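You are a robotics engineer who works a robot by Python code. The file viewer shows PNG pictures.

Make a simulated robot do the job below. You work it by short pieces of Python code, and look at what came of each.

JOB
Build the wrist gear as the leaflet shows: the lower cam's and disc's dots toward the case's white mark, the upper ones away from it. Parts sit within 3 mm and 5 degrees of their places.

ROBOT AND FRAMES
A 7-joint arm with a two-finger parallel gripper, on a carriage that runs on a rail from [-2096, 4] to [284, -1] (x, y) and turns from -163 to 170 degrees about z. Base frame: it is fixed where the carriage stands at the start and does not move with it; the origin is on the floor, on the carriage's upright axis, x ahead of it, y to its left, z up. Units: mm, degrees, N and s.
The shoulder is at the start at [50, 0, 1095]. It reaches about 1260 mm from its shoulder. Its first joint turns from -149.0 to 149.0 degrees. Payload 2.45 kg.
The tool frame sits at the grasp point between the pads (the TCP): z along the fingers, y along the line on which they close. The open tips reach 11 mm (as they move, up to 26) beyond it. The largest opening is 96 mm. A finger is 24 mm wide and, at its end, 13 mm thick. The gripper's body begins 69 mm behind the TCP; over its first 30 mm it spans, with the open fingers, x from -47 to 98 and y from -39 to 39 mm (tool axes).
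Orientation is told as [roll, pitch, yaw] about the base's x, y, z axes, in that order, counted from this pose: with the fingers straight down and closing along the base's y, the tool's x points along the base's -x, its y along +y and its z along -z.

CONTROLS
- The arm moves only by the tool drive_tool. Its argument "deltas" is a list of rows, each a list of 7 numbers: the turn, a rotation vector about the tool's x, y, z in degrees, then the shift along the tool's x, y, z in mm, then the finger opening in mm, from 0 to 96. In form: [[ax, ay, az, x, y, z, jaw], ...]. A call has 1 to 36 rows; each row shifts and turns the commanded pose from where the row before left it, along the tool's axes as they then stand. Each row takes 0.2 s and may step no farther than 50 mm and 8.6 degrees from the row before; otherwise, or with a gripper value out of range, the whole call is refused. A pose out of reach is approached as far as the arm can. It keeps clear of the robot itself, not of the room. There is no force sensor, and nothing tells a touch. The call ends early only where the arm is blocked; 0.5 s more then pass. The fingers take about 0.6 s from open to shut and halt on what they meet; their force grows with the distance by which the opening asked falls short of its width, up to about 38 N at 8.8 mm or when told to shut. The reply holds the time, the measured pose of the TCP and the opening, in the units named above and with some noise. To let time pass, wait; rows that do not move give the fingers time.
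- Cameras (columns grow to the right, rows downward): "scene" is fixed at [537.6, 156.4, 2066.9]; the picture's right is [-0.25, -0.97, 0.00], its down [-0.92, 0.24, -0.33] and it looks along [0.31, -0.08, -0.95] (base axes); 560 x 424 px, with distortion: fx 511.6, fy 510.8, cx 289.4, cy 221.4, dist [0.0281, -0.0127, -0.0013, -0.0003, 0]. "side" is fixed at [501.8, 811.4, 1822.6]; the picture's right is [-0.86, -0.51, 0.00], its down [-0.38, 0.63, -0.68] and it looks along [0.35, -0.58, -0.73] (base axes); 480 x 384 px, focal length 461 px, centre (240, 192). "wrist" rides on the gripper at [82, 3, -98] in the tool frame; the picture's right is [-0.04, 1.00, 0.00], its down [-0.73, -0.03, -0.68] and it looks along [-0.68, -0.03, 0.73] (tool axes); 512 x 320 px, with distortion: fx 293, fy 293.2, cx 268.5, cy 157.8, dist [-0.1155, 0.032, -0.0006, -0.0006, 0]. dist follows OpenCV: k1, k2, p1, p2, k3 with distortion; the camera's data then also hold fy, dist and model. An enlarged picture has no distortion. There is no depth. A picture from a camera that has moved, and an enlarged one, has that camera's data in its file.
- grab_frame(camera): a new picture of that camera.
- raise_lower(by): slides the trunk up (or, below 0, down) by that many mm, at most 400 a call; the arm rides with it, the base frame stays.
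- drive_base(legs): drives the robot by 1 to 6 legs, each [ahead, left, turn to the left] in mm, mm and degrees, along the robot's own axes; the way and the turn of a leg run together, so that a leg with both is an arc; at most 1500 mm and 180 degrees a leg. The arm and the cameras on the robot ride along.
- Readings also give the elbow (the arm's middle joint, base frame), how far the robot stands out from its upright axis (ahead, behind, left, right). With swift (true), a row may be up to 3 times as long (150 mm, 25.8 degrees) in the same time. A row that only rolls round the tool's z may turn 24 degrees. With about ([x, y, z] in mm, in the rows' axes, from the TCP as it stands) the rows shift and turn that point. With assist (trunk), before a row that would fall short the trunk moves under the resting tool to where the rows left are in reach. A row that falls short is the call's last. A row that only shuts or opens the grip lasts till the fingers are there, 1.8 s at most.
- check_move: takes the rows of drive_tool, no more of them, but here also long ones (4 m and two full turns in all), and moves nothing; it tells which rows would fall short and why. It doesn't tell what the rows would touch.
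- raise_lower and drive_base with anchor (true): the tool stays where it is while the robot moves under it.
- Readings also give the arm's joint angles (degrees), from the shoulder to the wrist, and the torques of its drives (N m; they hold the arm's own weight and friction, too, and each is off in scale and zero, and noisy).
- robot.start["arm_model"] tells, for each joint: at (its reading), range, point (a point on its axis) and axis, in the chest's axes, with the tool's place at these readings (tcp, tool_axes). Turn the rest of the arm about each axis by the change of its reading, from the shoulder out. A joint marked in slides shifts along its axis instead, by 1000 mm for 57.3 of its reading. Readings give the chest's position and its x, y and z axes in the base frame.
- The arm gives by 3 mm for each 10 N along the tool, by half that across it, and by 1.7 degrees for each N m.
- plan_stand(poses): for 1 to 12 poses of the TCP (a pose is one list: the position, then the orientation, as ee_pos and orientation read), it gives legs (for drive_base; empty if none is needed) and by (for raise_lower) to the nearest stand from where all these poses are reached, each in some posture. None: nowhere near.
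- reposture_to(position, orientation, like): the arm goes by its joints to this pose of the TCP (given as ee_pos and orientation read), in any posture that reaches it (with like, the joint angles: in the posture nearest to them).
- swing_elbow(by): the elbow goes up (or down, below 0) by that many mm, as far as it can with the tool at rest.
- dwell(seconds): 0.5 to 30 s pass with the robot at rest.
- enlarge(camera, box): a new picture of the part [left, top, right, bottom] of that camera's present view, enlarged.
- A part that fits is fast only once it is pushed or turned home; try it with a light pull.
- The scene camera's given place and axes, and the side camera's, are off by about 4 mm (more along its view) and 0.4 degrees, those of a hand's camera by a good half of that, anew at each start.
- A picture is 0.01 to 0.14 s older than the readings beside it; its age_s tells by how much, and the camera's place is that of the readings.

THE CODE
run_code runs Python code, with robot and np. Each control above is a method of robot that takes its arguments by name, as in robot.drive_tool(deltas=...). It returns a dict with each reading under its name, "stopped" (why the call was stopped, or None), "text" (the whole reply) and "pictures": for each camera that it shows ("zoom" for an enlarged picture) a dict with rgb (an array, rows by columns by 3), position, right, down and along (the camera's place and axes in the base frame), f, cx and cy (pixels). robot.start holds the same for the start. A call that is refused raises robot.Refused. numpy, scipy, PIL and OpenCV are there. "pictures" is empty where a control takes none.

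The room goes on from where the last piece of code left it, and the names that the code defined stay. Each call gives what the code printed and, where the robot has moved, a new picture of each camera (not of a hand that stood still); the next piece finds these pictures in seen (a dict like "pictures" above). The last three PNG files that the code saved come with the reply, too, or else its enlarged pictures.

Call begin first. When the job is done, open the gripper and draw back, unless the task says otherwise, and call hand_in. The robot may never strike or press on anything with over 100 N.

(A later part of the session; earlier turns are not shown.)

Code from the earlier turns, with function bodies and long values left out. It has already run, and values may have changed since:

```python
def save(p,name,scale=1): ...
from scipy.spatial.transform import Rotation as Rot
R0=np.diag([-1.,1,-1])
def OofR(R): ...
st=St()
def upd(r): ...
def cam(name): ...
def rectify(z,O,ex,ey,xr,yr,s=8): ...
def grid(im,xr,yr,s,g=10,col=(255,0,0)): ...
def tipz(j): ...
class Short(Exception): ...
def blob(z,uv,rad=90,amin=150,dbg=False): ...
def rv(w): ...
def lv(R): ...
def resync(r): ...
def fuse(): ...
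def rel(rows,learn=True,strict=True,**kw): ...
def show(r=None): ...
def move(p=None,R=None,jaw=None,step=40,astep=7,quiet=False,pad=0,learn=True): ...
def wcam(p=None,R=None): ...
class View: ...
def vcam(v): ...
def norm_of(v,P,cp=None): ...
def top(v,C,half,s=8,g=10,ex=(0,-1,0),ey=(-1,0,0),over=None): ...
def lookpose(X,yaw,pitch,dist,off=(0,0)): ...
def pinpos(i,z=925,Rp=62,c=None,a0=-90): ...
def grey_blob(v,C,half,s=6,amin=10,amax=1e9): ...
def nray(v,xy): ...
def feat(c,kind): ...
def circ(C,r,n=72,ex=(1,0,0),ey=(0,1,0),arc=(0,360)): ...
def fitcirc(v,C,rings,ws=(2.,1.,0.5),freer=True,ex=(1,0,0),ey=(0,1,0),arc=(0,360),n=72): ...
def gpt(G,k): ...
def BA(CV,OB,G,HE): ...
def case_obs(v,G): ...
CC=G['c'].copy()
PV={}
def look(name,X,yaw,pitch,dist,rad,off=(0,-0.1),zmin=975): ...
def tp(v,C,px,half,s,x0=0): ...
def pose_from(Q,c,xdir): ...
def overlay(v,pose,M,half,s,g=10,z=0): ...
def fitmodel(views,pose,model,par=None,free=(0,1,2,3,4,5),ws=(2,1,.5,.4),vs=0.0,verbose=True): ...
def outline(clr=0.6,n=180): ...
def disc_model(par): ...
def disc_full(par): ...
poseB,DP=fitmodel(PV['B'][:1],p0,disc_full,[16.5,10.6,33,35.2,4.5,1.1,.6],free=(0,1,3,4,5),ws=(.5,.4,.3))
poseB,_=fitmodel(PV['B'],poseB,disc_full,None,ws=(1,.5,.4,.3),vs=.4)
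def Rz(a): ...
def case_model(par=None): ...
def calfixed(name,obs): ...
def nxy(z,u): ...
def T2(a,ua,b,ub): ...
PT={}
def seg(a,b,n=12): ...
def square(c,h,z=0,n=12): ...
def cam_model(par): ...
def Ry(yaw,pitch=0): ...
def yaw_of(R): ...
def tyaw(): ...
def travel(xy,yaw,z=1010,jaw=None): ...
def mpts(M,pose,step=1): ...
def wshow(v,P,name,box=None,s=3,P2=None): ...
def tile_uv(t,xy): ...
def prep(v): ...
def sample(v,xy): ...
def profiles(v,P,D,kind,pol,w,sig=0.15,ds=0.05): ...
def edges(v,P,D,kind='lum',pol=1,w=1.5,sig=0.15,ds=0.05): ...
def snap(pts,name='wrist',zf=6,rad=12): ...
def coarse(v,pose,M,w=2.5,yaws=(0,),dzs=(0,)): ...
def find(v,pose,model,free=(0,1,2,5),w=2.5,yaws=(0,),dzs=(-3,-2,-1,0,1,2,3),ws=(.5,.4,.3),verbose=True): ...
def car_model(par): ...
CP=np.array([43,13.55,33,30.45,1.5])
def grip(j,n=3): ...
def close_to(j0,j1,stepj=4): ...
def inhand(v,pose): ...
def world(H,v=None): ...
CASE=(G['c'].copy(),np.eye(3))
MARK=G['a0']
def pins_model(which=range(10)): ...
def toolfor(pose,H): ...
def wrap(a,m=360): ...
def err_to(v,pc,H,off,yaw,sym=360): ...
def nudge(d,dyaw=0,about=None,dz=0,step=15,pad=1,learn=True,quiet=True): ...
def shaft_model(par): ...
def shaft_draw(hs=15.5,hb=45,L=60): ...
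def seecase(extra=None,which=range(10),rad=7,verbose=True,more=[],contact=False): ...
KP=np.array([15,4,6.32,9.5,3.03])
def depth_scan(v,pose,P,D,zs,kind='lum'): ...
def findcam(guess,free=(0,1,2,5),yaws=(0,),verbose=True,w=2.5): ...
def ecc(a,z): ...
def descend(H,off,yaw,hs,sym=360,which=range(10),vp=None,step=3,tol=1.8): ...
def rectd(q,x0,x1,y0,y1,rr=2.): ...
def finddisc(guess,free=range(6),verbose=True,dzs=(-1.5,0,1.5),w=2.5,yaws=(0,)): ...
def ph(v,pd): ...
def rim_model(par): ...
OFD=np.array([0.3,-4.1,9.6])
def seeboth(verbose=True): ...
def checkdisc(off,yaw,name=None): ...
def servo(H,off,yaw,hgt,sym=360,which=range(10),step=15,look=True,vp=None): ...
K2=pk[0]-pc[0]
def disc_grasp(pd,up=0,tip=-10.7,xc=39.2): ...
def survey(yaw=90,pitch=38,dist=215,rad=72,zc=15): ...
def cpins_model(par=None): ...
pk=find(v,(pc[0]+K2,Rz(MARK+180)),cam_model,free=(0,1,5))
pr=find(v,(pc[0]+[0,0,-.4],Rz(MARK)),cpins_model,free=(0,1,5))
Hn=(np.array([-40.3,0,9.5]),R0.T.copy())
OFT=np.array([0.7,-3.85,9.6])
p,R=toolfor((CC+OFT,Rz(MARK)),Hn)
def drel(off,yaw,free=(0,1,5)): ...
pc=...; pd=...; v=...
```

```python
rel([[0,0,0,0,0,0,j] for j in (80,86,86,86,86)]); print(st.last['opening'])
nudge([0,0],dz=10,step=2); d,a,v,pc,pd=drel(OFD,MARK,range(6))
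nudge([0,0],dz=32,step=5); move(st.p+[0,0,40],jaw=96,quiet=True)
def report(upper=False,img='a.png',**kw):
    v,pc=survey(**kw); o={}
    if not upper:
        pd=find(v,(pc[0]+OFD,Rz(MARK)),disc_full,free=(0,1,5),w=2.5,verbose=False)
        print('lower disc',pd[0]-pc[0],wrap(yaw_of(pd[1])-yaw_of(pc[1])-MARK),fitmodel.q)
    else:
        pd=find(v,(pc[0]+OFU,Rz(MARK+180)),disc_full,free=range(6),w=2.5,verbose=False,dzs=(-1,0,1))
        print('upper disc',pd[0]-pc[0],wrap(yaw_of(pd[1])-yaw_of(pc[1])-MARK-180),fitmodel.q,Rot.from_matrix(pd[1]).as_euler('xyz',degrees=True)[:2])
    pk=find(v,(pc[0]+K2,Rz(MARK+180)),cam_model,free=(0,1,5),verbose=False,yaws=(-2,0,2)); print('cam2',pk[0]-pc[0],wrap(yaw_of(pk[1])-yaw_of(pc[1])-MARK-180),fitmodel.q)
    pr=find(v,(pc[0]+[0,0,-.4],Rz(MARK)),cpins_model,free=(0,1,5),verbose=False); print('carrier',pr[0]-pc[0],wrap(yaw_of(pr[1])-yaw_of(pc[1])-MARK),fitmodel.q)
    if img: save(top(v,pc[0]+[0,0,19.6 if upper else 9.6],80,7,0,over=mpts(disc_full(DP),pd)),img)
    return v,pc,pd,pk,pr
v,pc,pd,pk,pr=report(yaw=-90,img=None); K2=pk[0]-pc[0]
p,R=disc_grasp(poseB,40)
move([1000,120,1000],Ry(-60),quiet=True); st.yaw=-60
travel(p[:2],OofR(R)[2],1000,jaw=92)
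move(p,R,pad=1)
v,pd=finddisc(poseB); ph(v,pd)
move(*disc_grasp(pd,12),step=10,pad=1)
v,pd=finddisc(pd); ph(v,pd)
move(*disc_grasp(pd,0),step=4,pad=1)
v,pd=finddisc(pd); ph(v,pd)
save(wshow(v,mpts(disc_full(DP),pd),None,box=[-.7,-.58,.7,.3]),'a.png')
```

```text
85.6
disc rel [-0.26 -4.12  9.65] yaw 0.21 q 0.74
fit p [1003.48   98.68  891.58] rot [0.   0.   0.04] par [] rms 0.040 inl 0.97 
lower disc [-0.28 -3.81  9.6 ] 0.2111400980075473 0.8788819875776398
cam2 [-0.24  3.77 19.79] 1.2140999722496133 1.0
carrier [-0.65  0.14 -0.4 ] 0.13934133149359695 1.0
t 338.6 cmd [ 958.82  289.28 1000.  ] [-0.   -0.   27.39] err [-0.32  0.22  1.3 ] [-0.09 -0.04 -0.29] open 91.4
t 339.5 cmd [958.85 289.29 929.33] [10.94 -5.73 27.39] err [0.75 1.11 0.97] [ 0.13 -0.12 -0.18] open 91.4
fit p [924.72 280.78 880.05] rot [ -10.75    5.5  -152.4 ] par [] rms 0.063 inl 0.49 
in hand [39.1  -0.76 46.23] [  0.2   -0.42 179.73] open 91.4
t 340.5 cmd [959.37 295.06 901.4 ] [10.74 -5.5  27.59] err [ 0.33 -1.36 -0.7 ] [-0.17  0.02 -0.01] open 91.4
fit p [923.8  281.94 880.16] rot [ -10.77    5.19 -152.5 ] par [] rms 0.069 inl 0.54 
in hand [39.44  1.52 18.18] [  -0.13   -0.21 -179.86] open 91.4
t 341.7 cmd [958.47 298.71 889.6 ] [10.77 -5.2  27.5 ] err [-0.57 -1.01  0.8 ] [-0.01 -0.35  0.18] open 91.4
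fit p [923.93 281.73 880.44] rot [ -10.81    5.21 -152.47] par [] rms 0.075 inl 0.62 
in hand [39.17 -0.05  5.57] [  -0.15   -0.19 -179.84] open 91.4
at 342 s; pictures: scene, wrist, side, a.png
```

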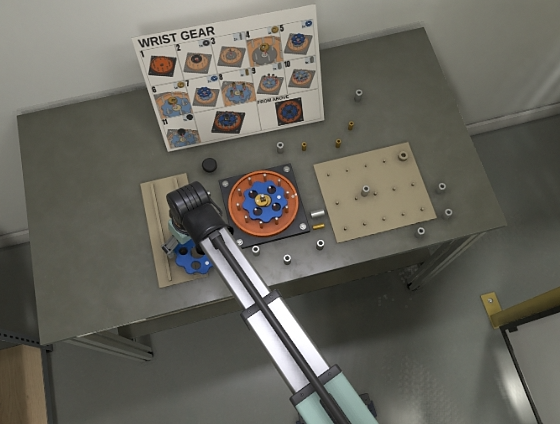

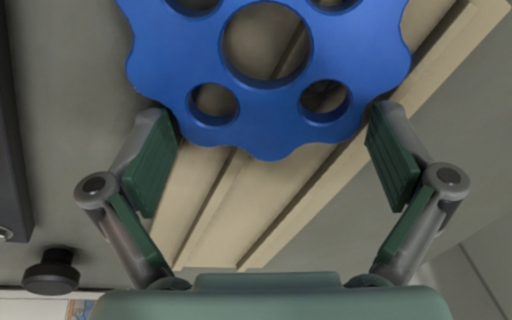

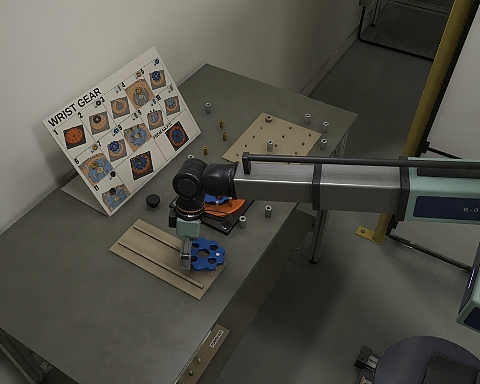

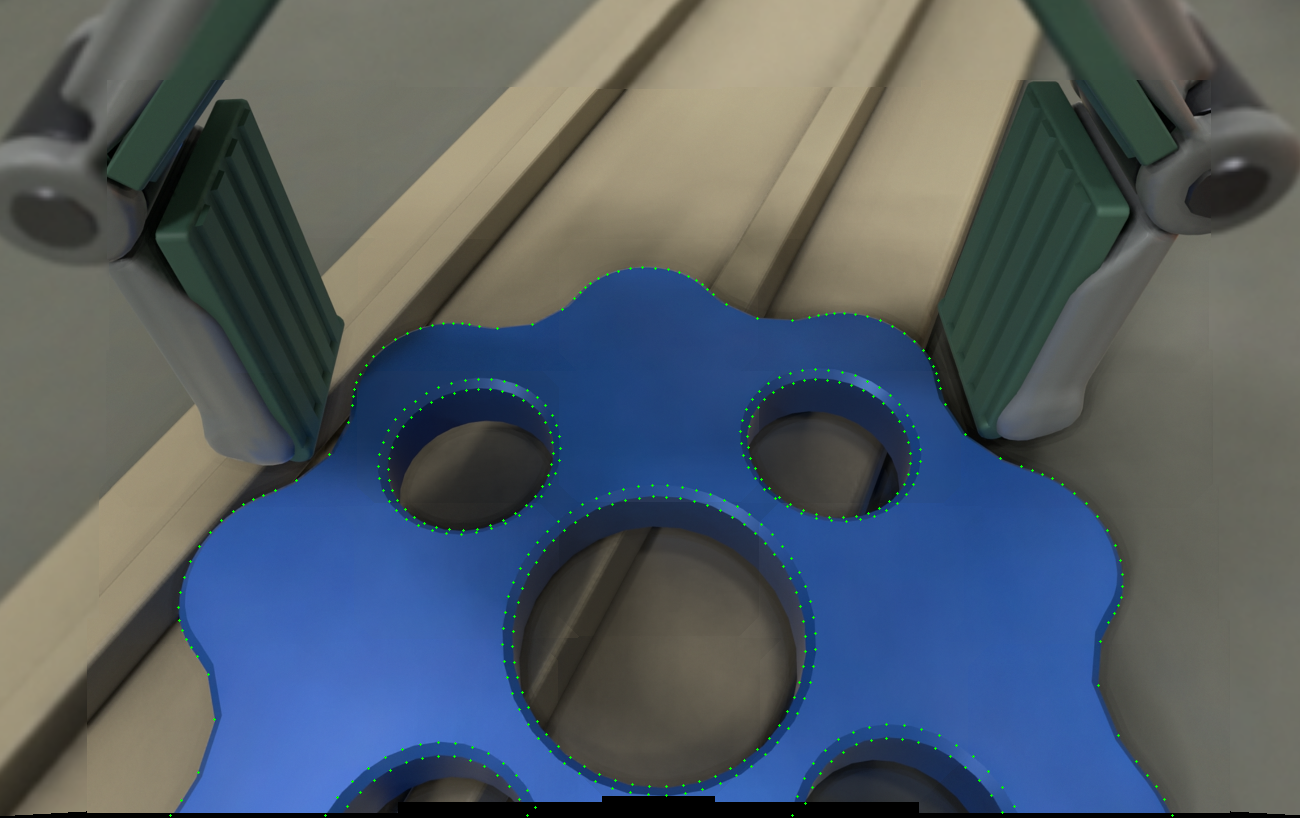

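```python
move(st.p-st.R[:,2]*0.7,pad=1,quiet=True)
close_to(91.5,70,3.05)
v,pd=finddisc(pd); H=ph(v,pd)
move(st.p+[0,0,8],step=2.5,pad=1)
v,pd=finddisc(world(H)); H=ph(v,pd)
move(st.p+[0,0,20],step=7,quiet=True); move(st.p+[0,0,25],Ry(27.5),step=10,astep=3,pad=1)
v,pd=finddisc(world(H)); H=ph(v,pd)
save(wshow(v,mpts(disc_full(DP),pd),None,box=[-.7,-.58,.7,.3]),'a.png')
```

```text
grip 70 -> 82.4
fit p [923.69 281.82 879.84] rot [ -10.68    5.39 -152.32] par [] rms 0.074 inl 0.61 
in hand [39.37 -0.04  7.03] [  0.19   0.18 179.94] open 82.4
t 346.0 cmd [958.47 298.63 898.33] [10.78 -5.2  27.5 ] err [1.03 1.37 0.87] [ 0.16 -0.03  0.22] open 82.4
fit p [923.72 281.89 887.78] rot [ -10.64    5.48 -152.32] par [] rms 0.081 inl 0.60 
in hand [39.36 -0.04  7.08] [  0.23   0.19 179.93] open 82.4
t 348.3 cmd [958.47 298.61 943.37] [ 0.    0.01 27.49] err [-0.17  0.19  0.33] [ 0.22  0.22 -0.29] open 82.4
fit p [923.46 280.55 936.25] rot [   0.04    0.28 -152.67] par [] rms 0.084 inl 0.50 
in hand [39.39 -0.04  7.17] [  0.26   0.35 179.94] open 82.4
at 348 s; pictures: scene, wrist, side, a.png
```

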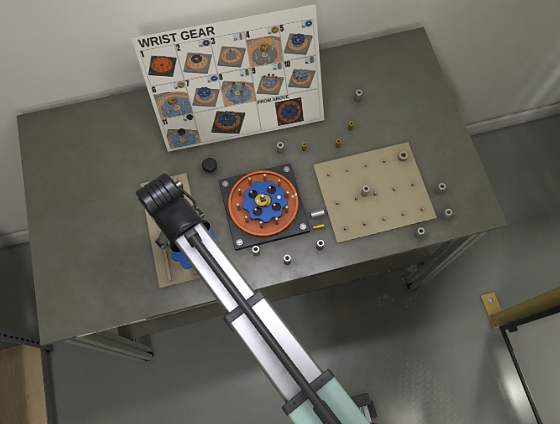

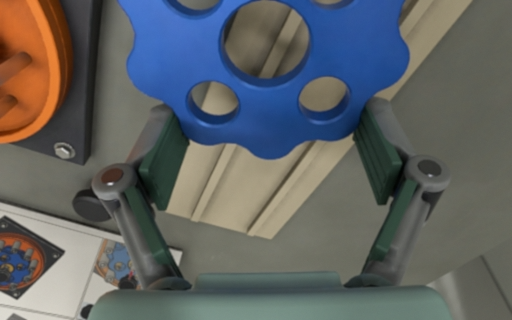

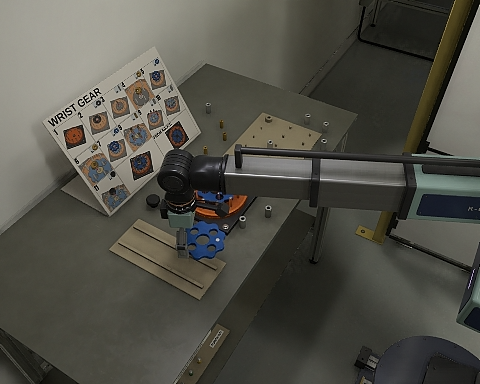

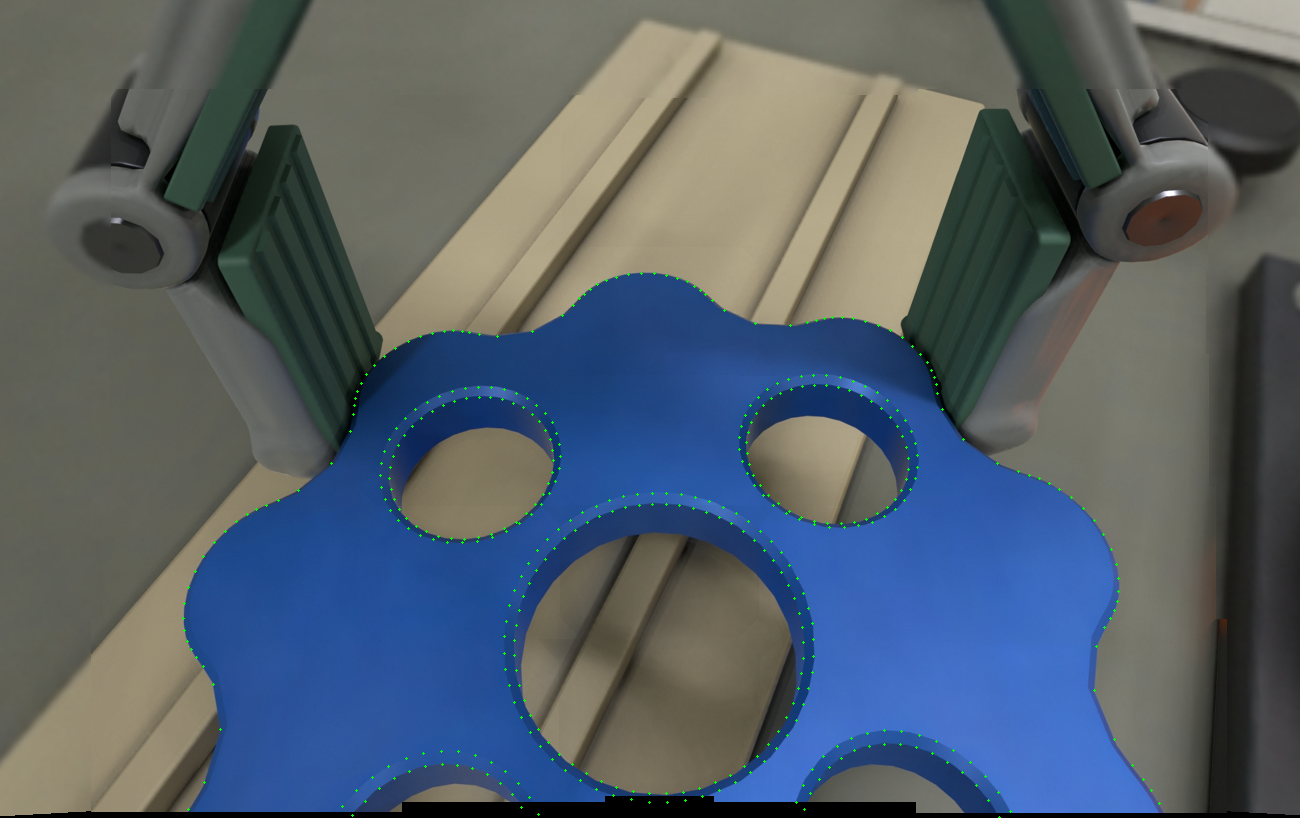

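```python
OFU=np.array([-0.25,3.9,19.6]); UP=MARK+180
p,R=toolfor((CC+OFU,Rz(UP)),H); print(p,OofR(R))
move([st.p[0],st.p[1],990],step=25,quiet=True)
move([p[0],p[1],990],R,step=30,astep=7); st.yaw=tyaw()
move(p+[0,0,40],step=20,pad=1)
v,pc,pd=seeboth(); H=ph(v,pd); print(err_to(v,pc,H,OFU,UP)[:2])
save(wshow(v,mpts(disc_full(DP),pd),None,box=[-.7,-.58,.7,.3],P2=mpts(pins_model()(),pc)),'a.png')
```

```text
[1003.22   62.76  918.  ] [  0.26   0.35 -90.23]
t 353.2 cmd [1003.16   62.75  990.02] [  0.26   0.35 -90.24] err [-1.76 -0.85  0.28] [0.25 0.16 0.04] open 82.4
t 354.2 cmd [1003.23   62.75  957.98] [  0.26   0.36 -90.24] err [ 0.97 -1.25  0.02] [0.24 0.06 0.04] open 82.4
fit p [1004.1   100.09  890.51] rot [0.   0.   0.32] par [] rms 0.139 inl 0.17 
fit p [1003.36  102.31  951.07] rot [ 0.03  0.17 89.83] par [] rms 0.087 inl 0.57 
in hand [39.49 -0.04  7.28] [  0.24   0.71 179.96] open 82.4
(array([  0.47,   1.68, -40.96]), np.float64(0.3096492264577364))
at 354 s; pictures: scene, wrist, side, a.png
```

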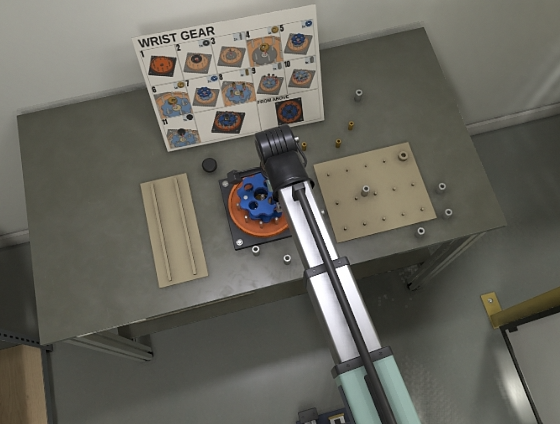

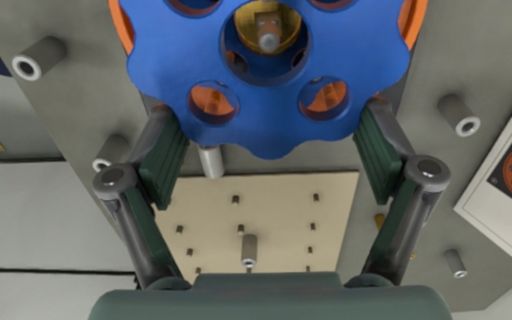

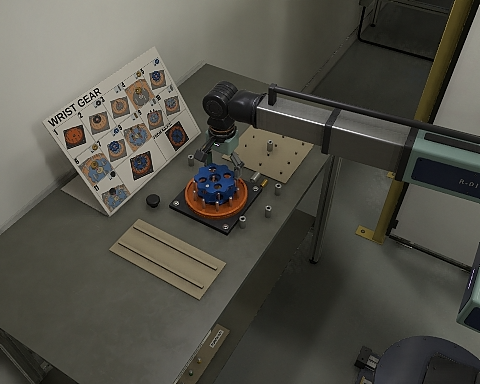

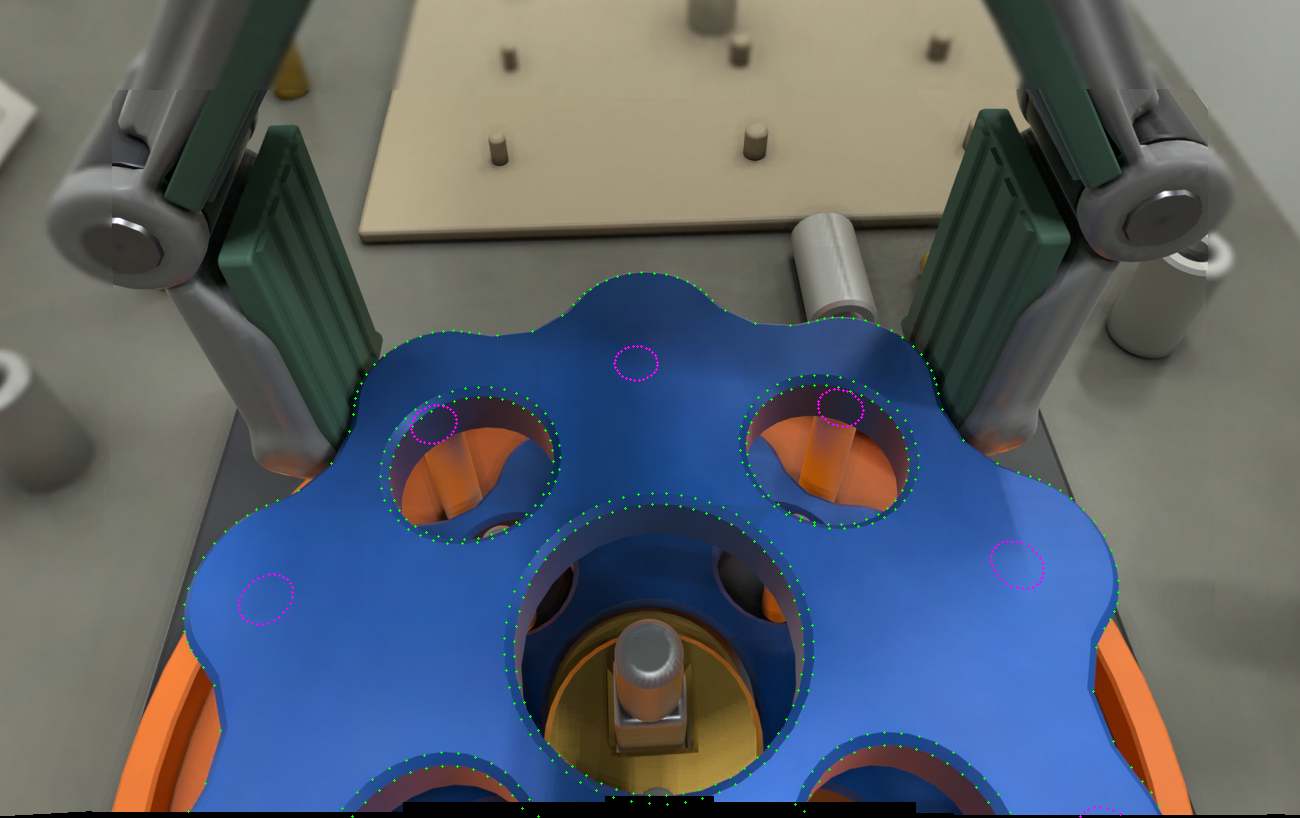

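```python
def seecam():
    v=snap([world(H)[0]],rad=60); v2=snap([CC+K2],rad=20); v.tiles=v.tiles[:-1]+v2.tiles
    pk=find(v,(CC+K2,Rz(UP+1.2)),cam_model,free=(0,1),w=2.5); q=fitmodel.q
    pd=find(v,world(H,v),disc_full,free=range(6),dzs=(-1,0,1),w=1.5,verbose=False); fitmodel.q=q
    return v,(pk[0]-K2,np.eye(3)),pd,pk
v,pc,pd,pk=seecam(); H=ph(v,pd); servo(H,OFU,UP,24,vp=(v,pc),step=5)
v,pc,pd,pk=seecam(); H=ph(v,pd); servo(H,OFU,UP,22,vp=(v,pc),step=5)
v,pc,pd,pk=seecam(); H=ph(v,pd); print(err_to(v,pc,H,OFU,UP)[:2])
save(wshow(v,mpts(cam_model(KP),pk),None,box=[-.7,-.58,.7,.1],P2=mpts(pins_model()(),pc)),'a.png')
vs_=snap([CC+[0,0,30]],'scene',rad=90); save(top(vs_,CC+[0,0,28],85,6,0),'b.png')
```

```text
fit p [1004.03  102.21  911.26] rot [ 0.    0.   91.02] par [] rms 0.083 inl 0.63 
in hand [39.49 -0.04  7.27] [  0.24   0.7  179.95] open 82.4
err [  0.67   0.02 -40.02] yaw -0.01 q 0.63
fit p [1004.28  102.36  911.26] rot [ 0.    0.   91.02] par [] rms 0.079 inl 0.73 
in hand [39.5  -0.04  7.29] [  0.2    0.83 179.96] open 82.4
err [  0.44   0.19 -23.94] yaw -0.01 q 0.73
fit p [1003.54  102.74  911.26] rot [ 0.    0.   91.02] par [] rms 0.089 inl 0.74 
in hand [39.5  -0.04  7.3 ] [  0.2    0.88 179.96] open 82.4
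(array([ -0.6 ,   0.45, -22.02]), np.float64(-0.007907394964746572))
at 357 s; pictures: scene, wrist, side, a.png, b.png
```

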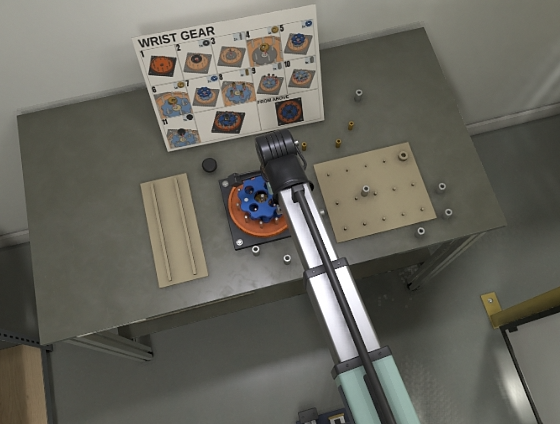

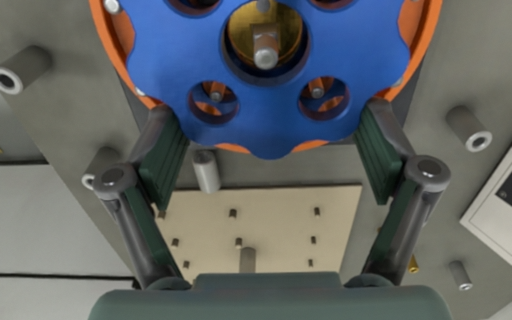

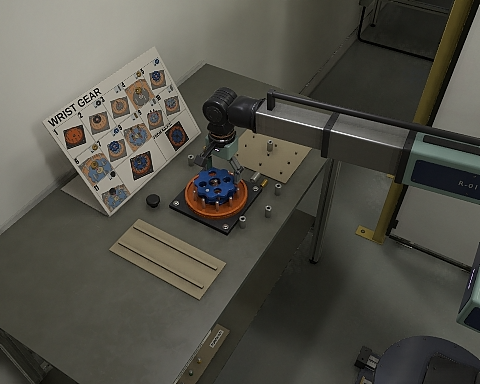

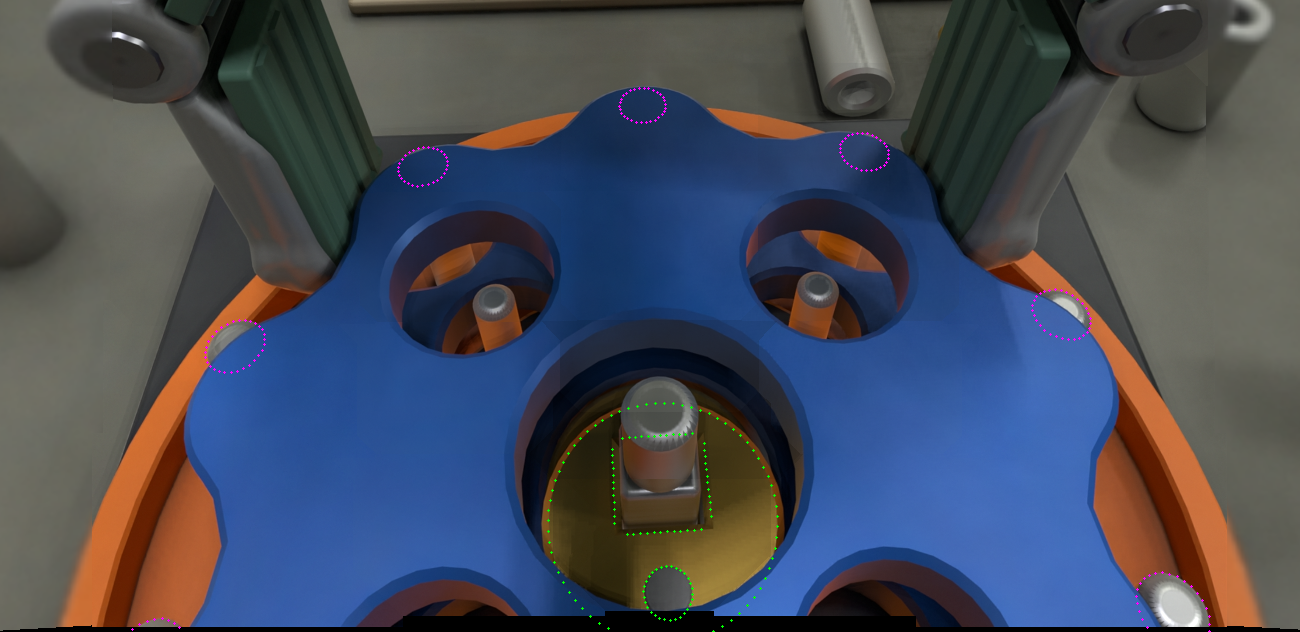

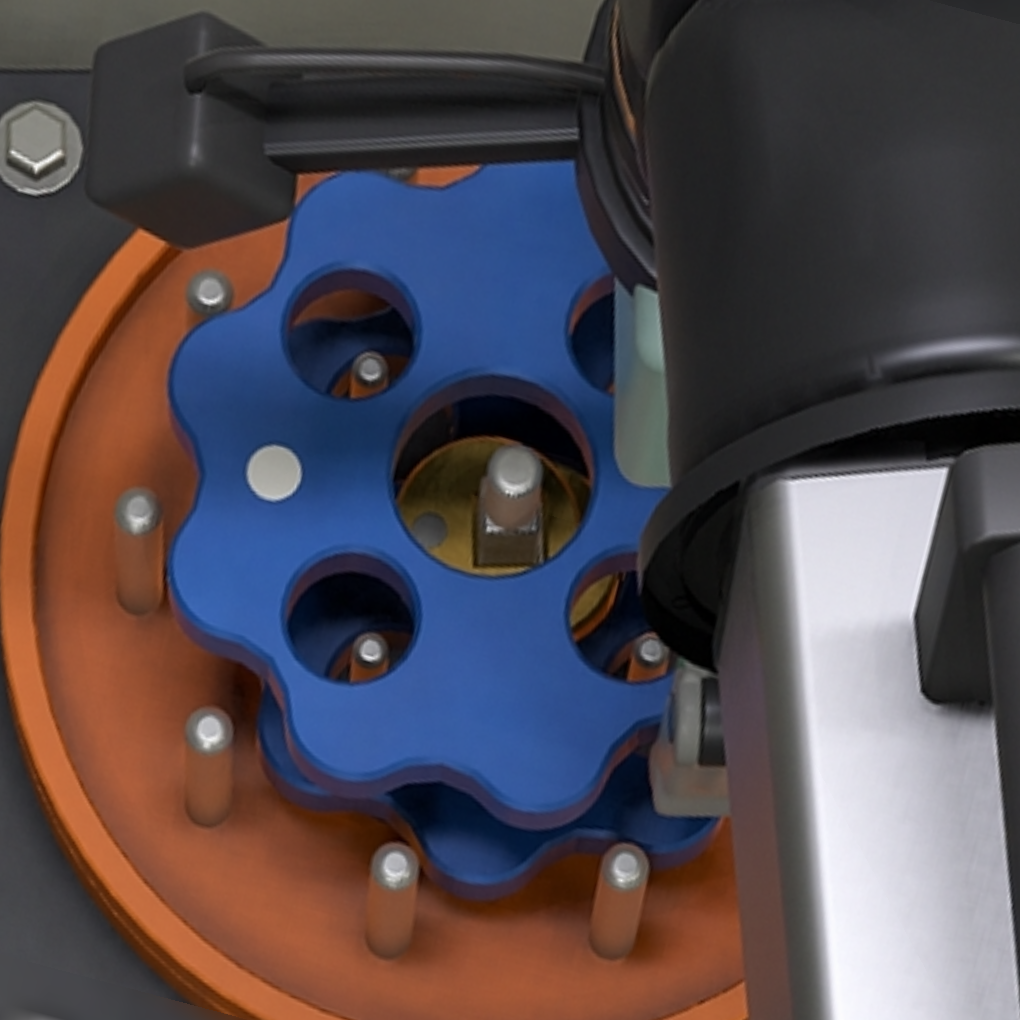

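```python
w=world(H); Rn=Rz(yaw_of(w[1]))@H[1].T; move(w[0]-Rn@H[0],Rn,quiet=True)
v,pc,pd,pk=seecam(); H=ph(v,pd); servo(H,OFU,UP,13,vp=(v,pc),step=3)
v,pc,pd,pk=seecam(); H=ph(v,pd); e=err_to(v,pc,H,OFU,UP)[0]; show()
v,pc,pd=seeboth(); print(err_to(v,pc,H,OFU,UP)[:2])
save(wshow(v,mpts(disc_full(DP),pd),None,box=[-.7,-.58,.7,.1],P2=mpts(pins_model()(),pc)),'a.png')
```

```text
fit p [1004.33  102.38  911.26] rot [ 0.    0.   91.02] par [] rms 0.092 inl 0.77 
in hand [39.51 -0.04  7.31] [  0.21   0.92 179.96] open 82.4
err [  0.11   0.12 -21.84] yaw 0.07 q 0.77
fit p [1003.9   102.29  911.26] rot [ 0.    0.   91.02] par [] rms 0.083 inl 0.83 
in hand [39.5  -0.04  7.39] [  0.25   1.12 179.97] open 82.4
t 358.6 cmd [1004.     62.82  930.82] [  0.2    0.88 -90.26] err [ 0.    0.68 -0.12] [ 0.12 -0.2   0.06] open 82.4
fit p [1004.09   98.49  891.32] rot [ 0.    0.   -0.04] par [] rms 0.052 inl 0.52 
fit p [1004.15  102.43  924.09] rot [-0.11  0.19 89.82] par [] rms 0.061 inl 0.62 
(array([ -0.31,  -0.04, -13.18]), np.float64(-0.035485141742242376))
at 359 s; pictures: scene, wrist, side, a.png
```

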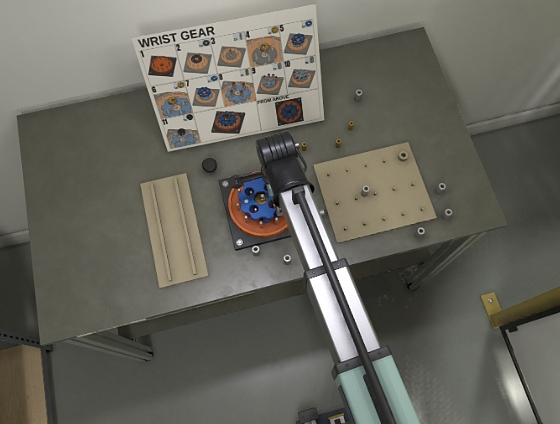

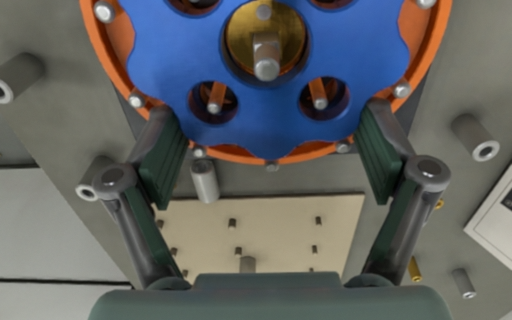

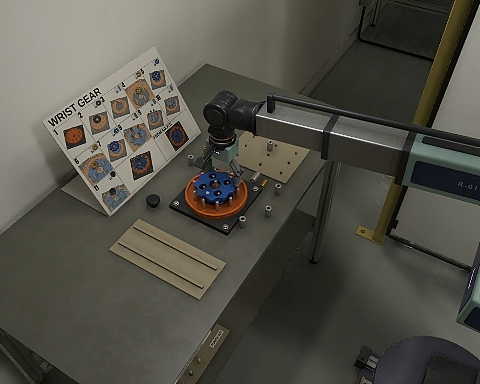

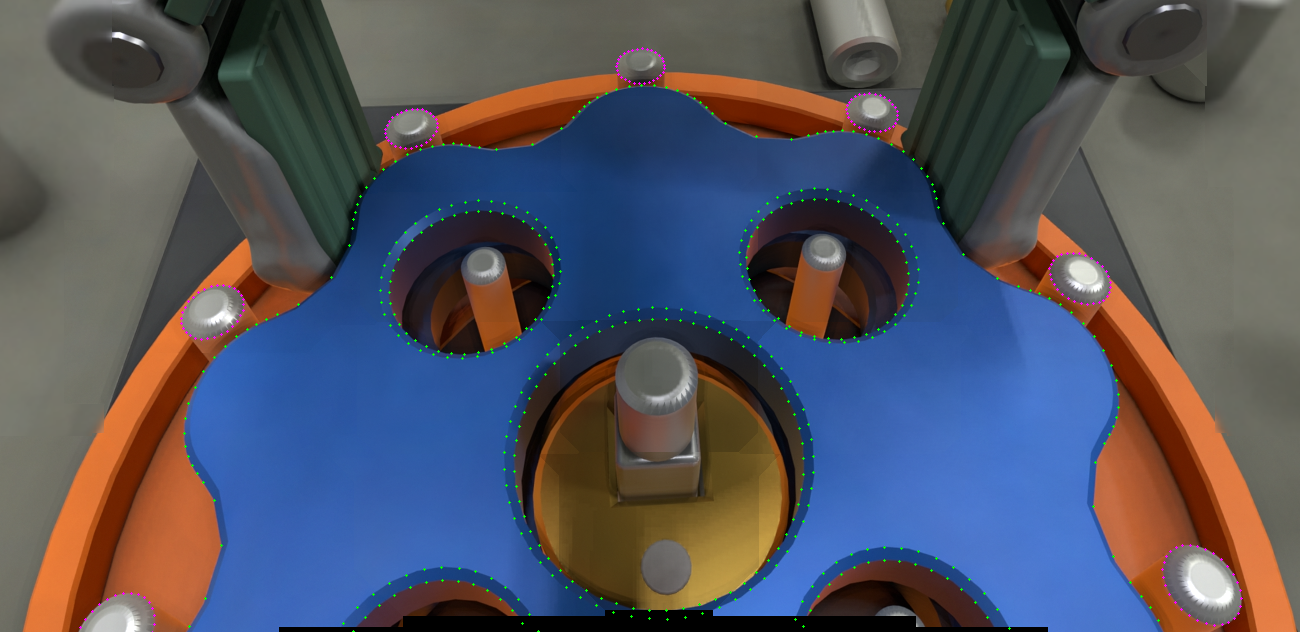

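```python
ok,v,pc=descend(H,OFU,UP,[7,3,1.2],vp=(v,pc),step=2)
for i in range(4):
    v,pc,pd=seeboth(False); H=ph(v,pd); e,a,_=err_to(v,pc,H,OFU,UP); print(e,a)
    if np.hypot(*e[:2])<.25: break
    nudge(e*.7,learn=False)
save(wshow(v,mpts(disc_full(DP),pd),None,box=[-.7,-.58,.7,.1],P2=mpts(pins_model()(),pc)),'a.png')
```

```text
err [ -0.31  -0.04 -13.18] yaw -0.04 q 0.52
err [-0.02 -0.39 -7.22] yaw 0.00 q 0.52
err [-0.12 -0.38 -2.75] yaw -0.03 q 0.51
err [-0.04  0.52 -1.92] yaw -0.05 q 0.49
in hand [39.52 -0.04  7.49] [  0.23   1.24 179.96] open 82.4
[-0.03  0.5  -1.82] -0.055609514728701015
in hand [39.52 -0.04  7.5 ] [  0.23   1.21 179.96] open 82.4
[-0.15  0.23 -1.3 ] -0.06432576831514325
in hand [39.53 -0.04  7.52] [  0.24   1.24 179.96] open 82.4
[ 0.46 -0.82 -1.65] -0.044117768662090384
in hand [39.52 -0.04  7.53] [  0.24   1.26 179.96] open 82.4
[-0.29  0.17 -1.12] -0.03440777986088506
at 365 s; pictures: scene, wrist, side, a.png
```

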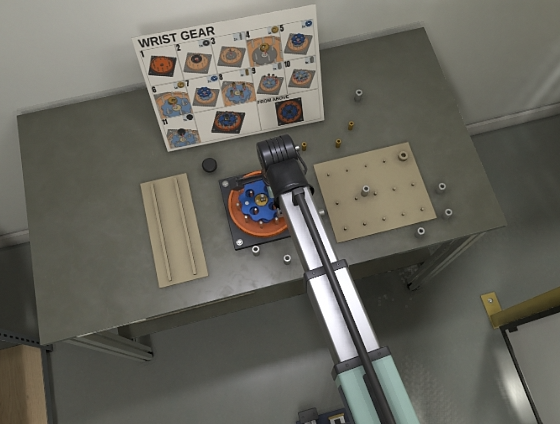

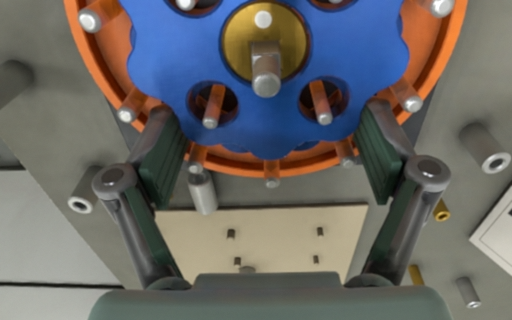

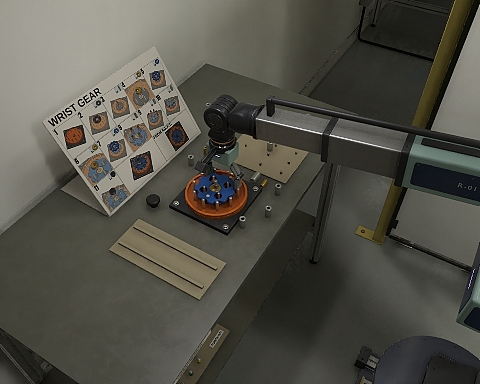

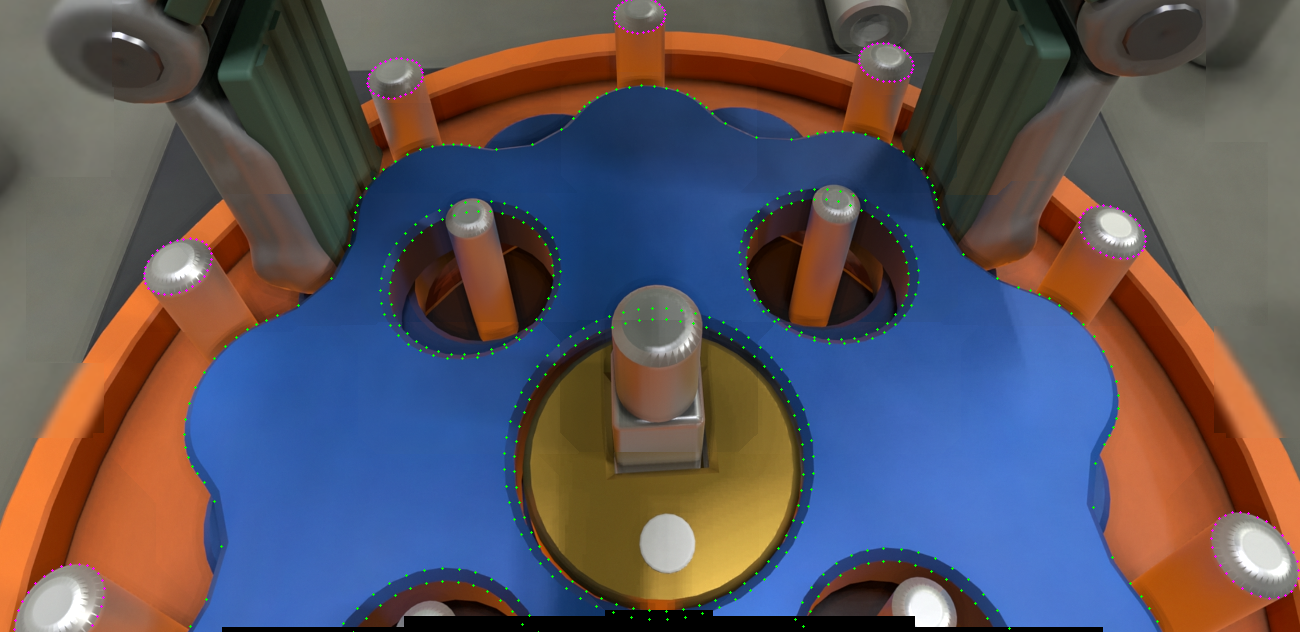

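```python
rel([[0,0,0,0,0,0,j] for j in (76,81,85.7,85.7,85.7,85.7)],learn=False); print(st.last['opening'])
nudge([0,-.8],dz=.5); nudge([0,0],dz=8,step=2)
d,a,v,pc,pd=drel(OFU,UP,range(6))
if abs(d[2]-19.6)<1:
    nudge([0,0],dz=25,step=5); move(st.p+[0,0,45],Ry(-90),jaw=96,quiet=True)
    v,pc,pd,pk,pr=report(True,yaw=-90)
```

```text
85.9
disc rel [ 0.14  3.52 19.61] yaw 0.12 q 0.52
fit p [1003.12   98.44  891.61] rot [ 0.    0.   -0.02] par [] rms 0.035 inl 0.97 
upper disc [ 0.14  3.66 19.38] 0.1123797289533286 0.9177018633540373 [-0.07  0.18]
cam2 [-0.19  4.07 19.79] 1.190074145569156 1.0
carrier [-0.64  0.14 -0.4 ] 0.14847694674995182 1.0
at 372 s; pictures: scene, wrist, side, a.png
```

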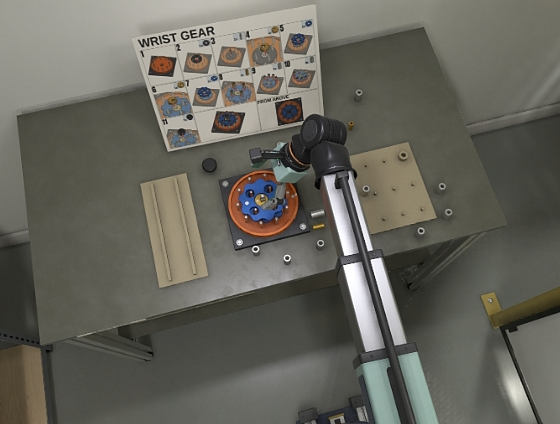

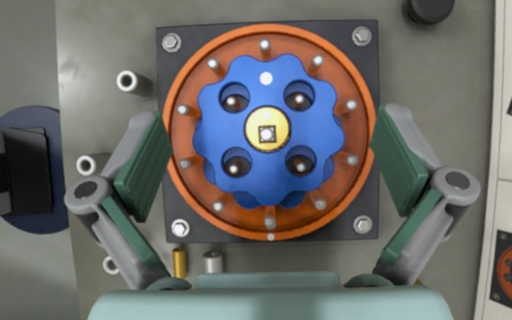

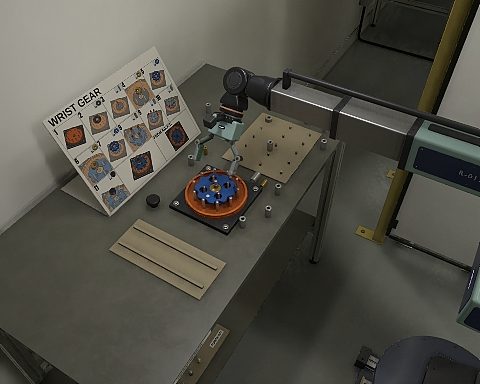

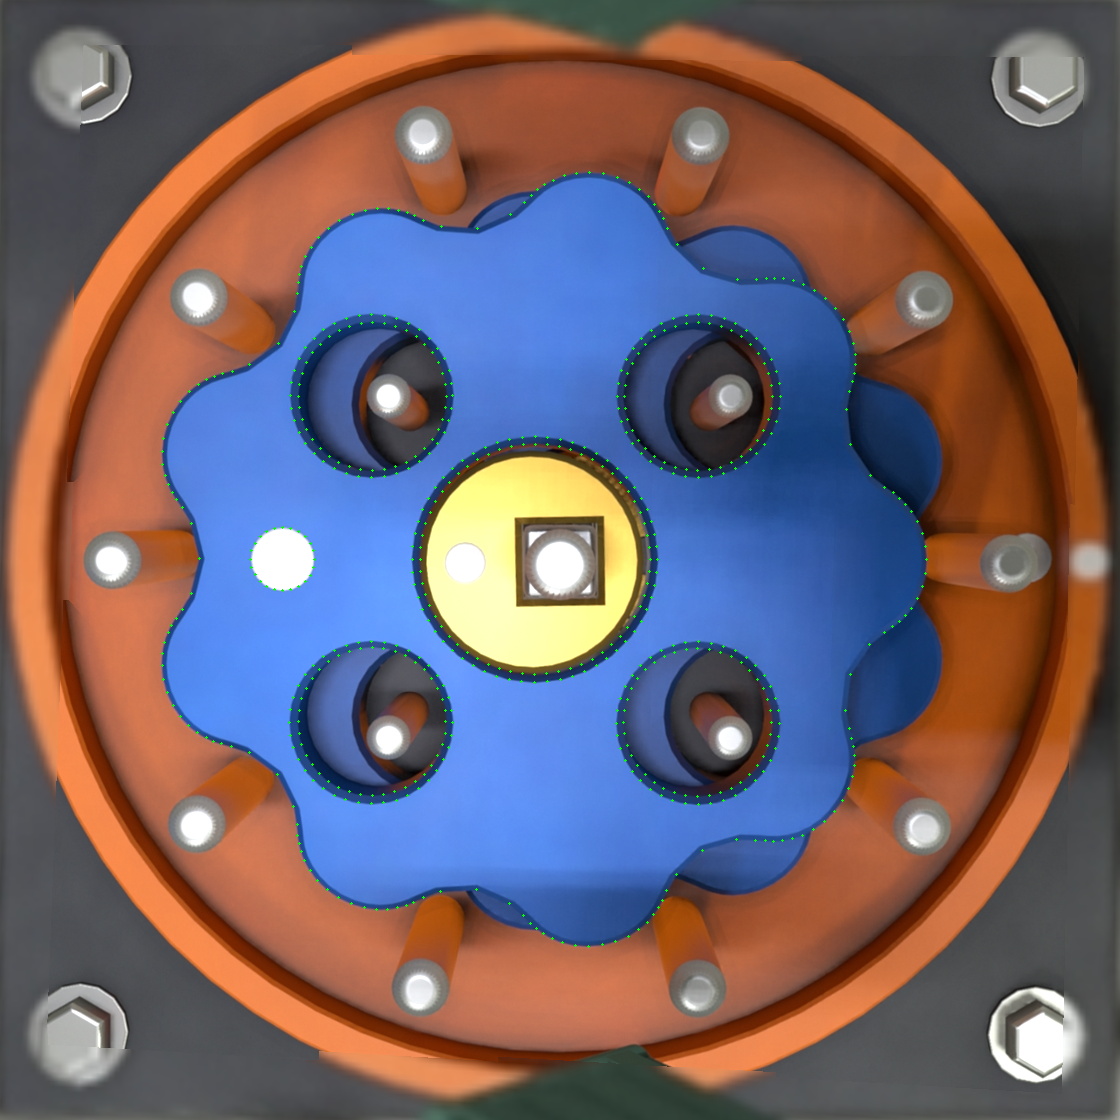

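```python
look('b1',PT['b1'],-90,35,170,12,zmin=960); look('sl4',PT['sl4'],-90,35,170,14,zmin=960)
look('sl4',PT['sl4']-[0,0,12],0,0,170,26,zmin=950); look('b1',PT['b1']-[0,0,12],0,0,170,22,zmin=950)
move([1020,-30,1000],Ry(0),quiet=True)
XL=np.array([932,-22,868.]); look('ly',XL,0,0,190,45,zmin=965); look('ly',XL,-90,38,190,45,zmin=965); st.yaw=-90
save(np.vstack([np.hstack([top(PV['b1'][0],PT['b1'],14,16,5),top(PV['b1'][1],PT['b1'],14,16,5),top(PV['b1'][1],PT['b1']-[0,0,14],22.4,10,5,ey=(0,0,-1))]),
 np.hstack([top(PV['sl4'][0],PT['sl4'],14,16,5),top(PV['sl4'][1],PT['sl4'],14,16,5),top(PV['sl4'][1],PT['sl4']-[0,0,18],28,8,5,ey=(0,0,-1))])]),'a.png')
save(np.hstack([top(v,XL,50,7.5) for v in PV['ly'][::-1]]),'b.png')
```

```text
at 386 s; pictures: scene, wrist, side, a.png, b.png
```

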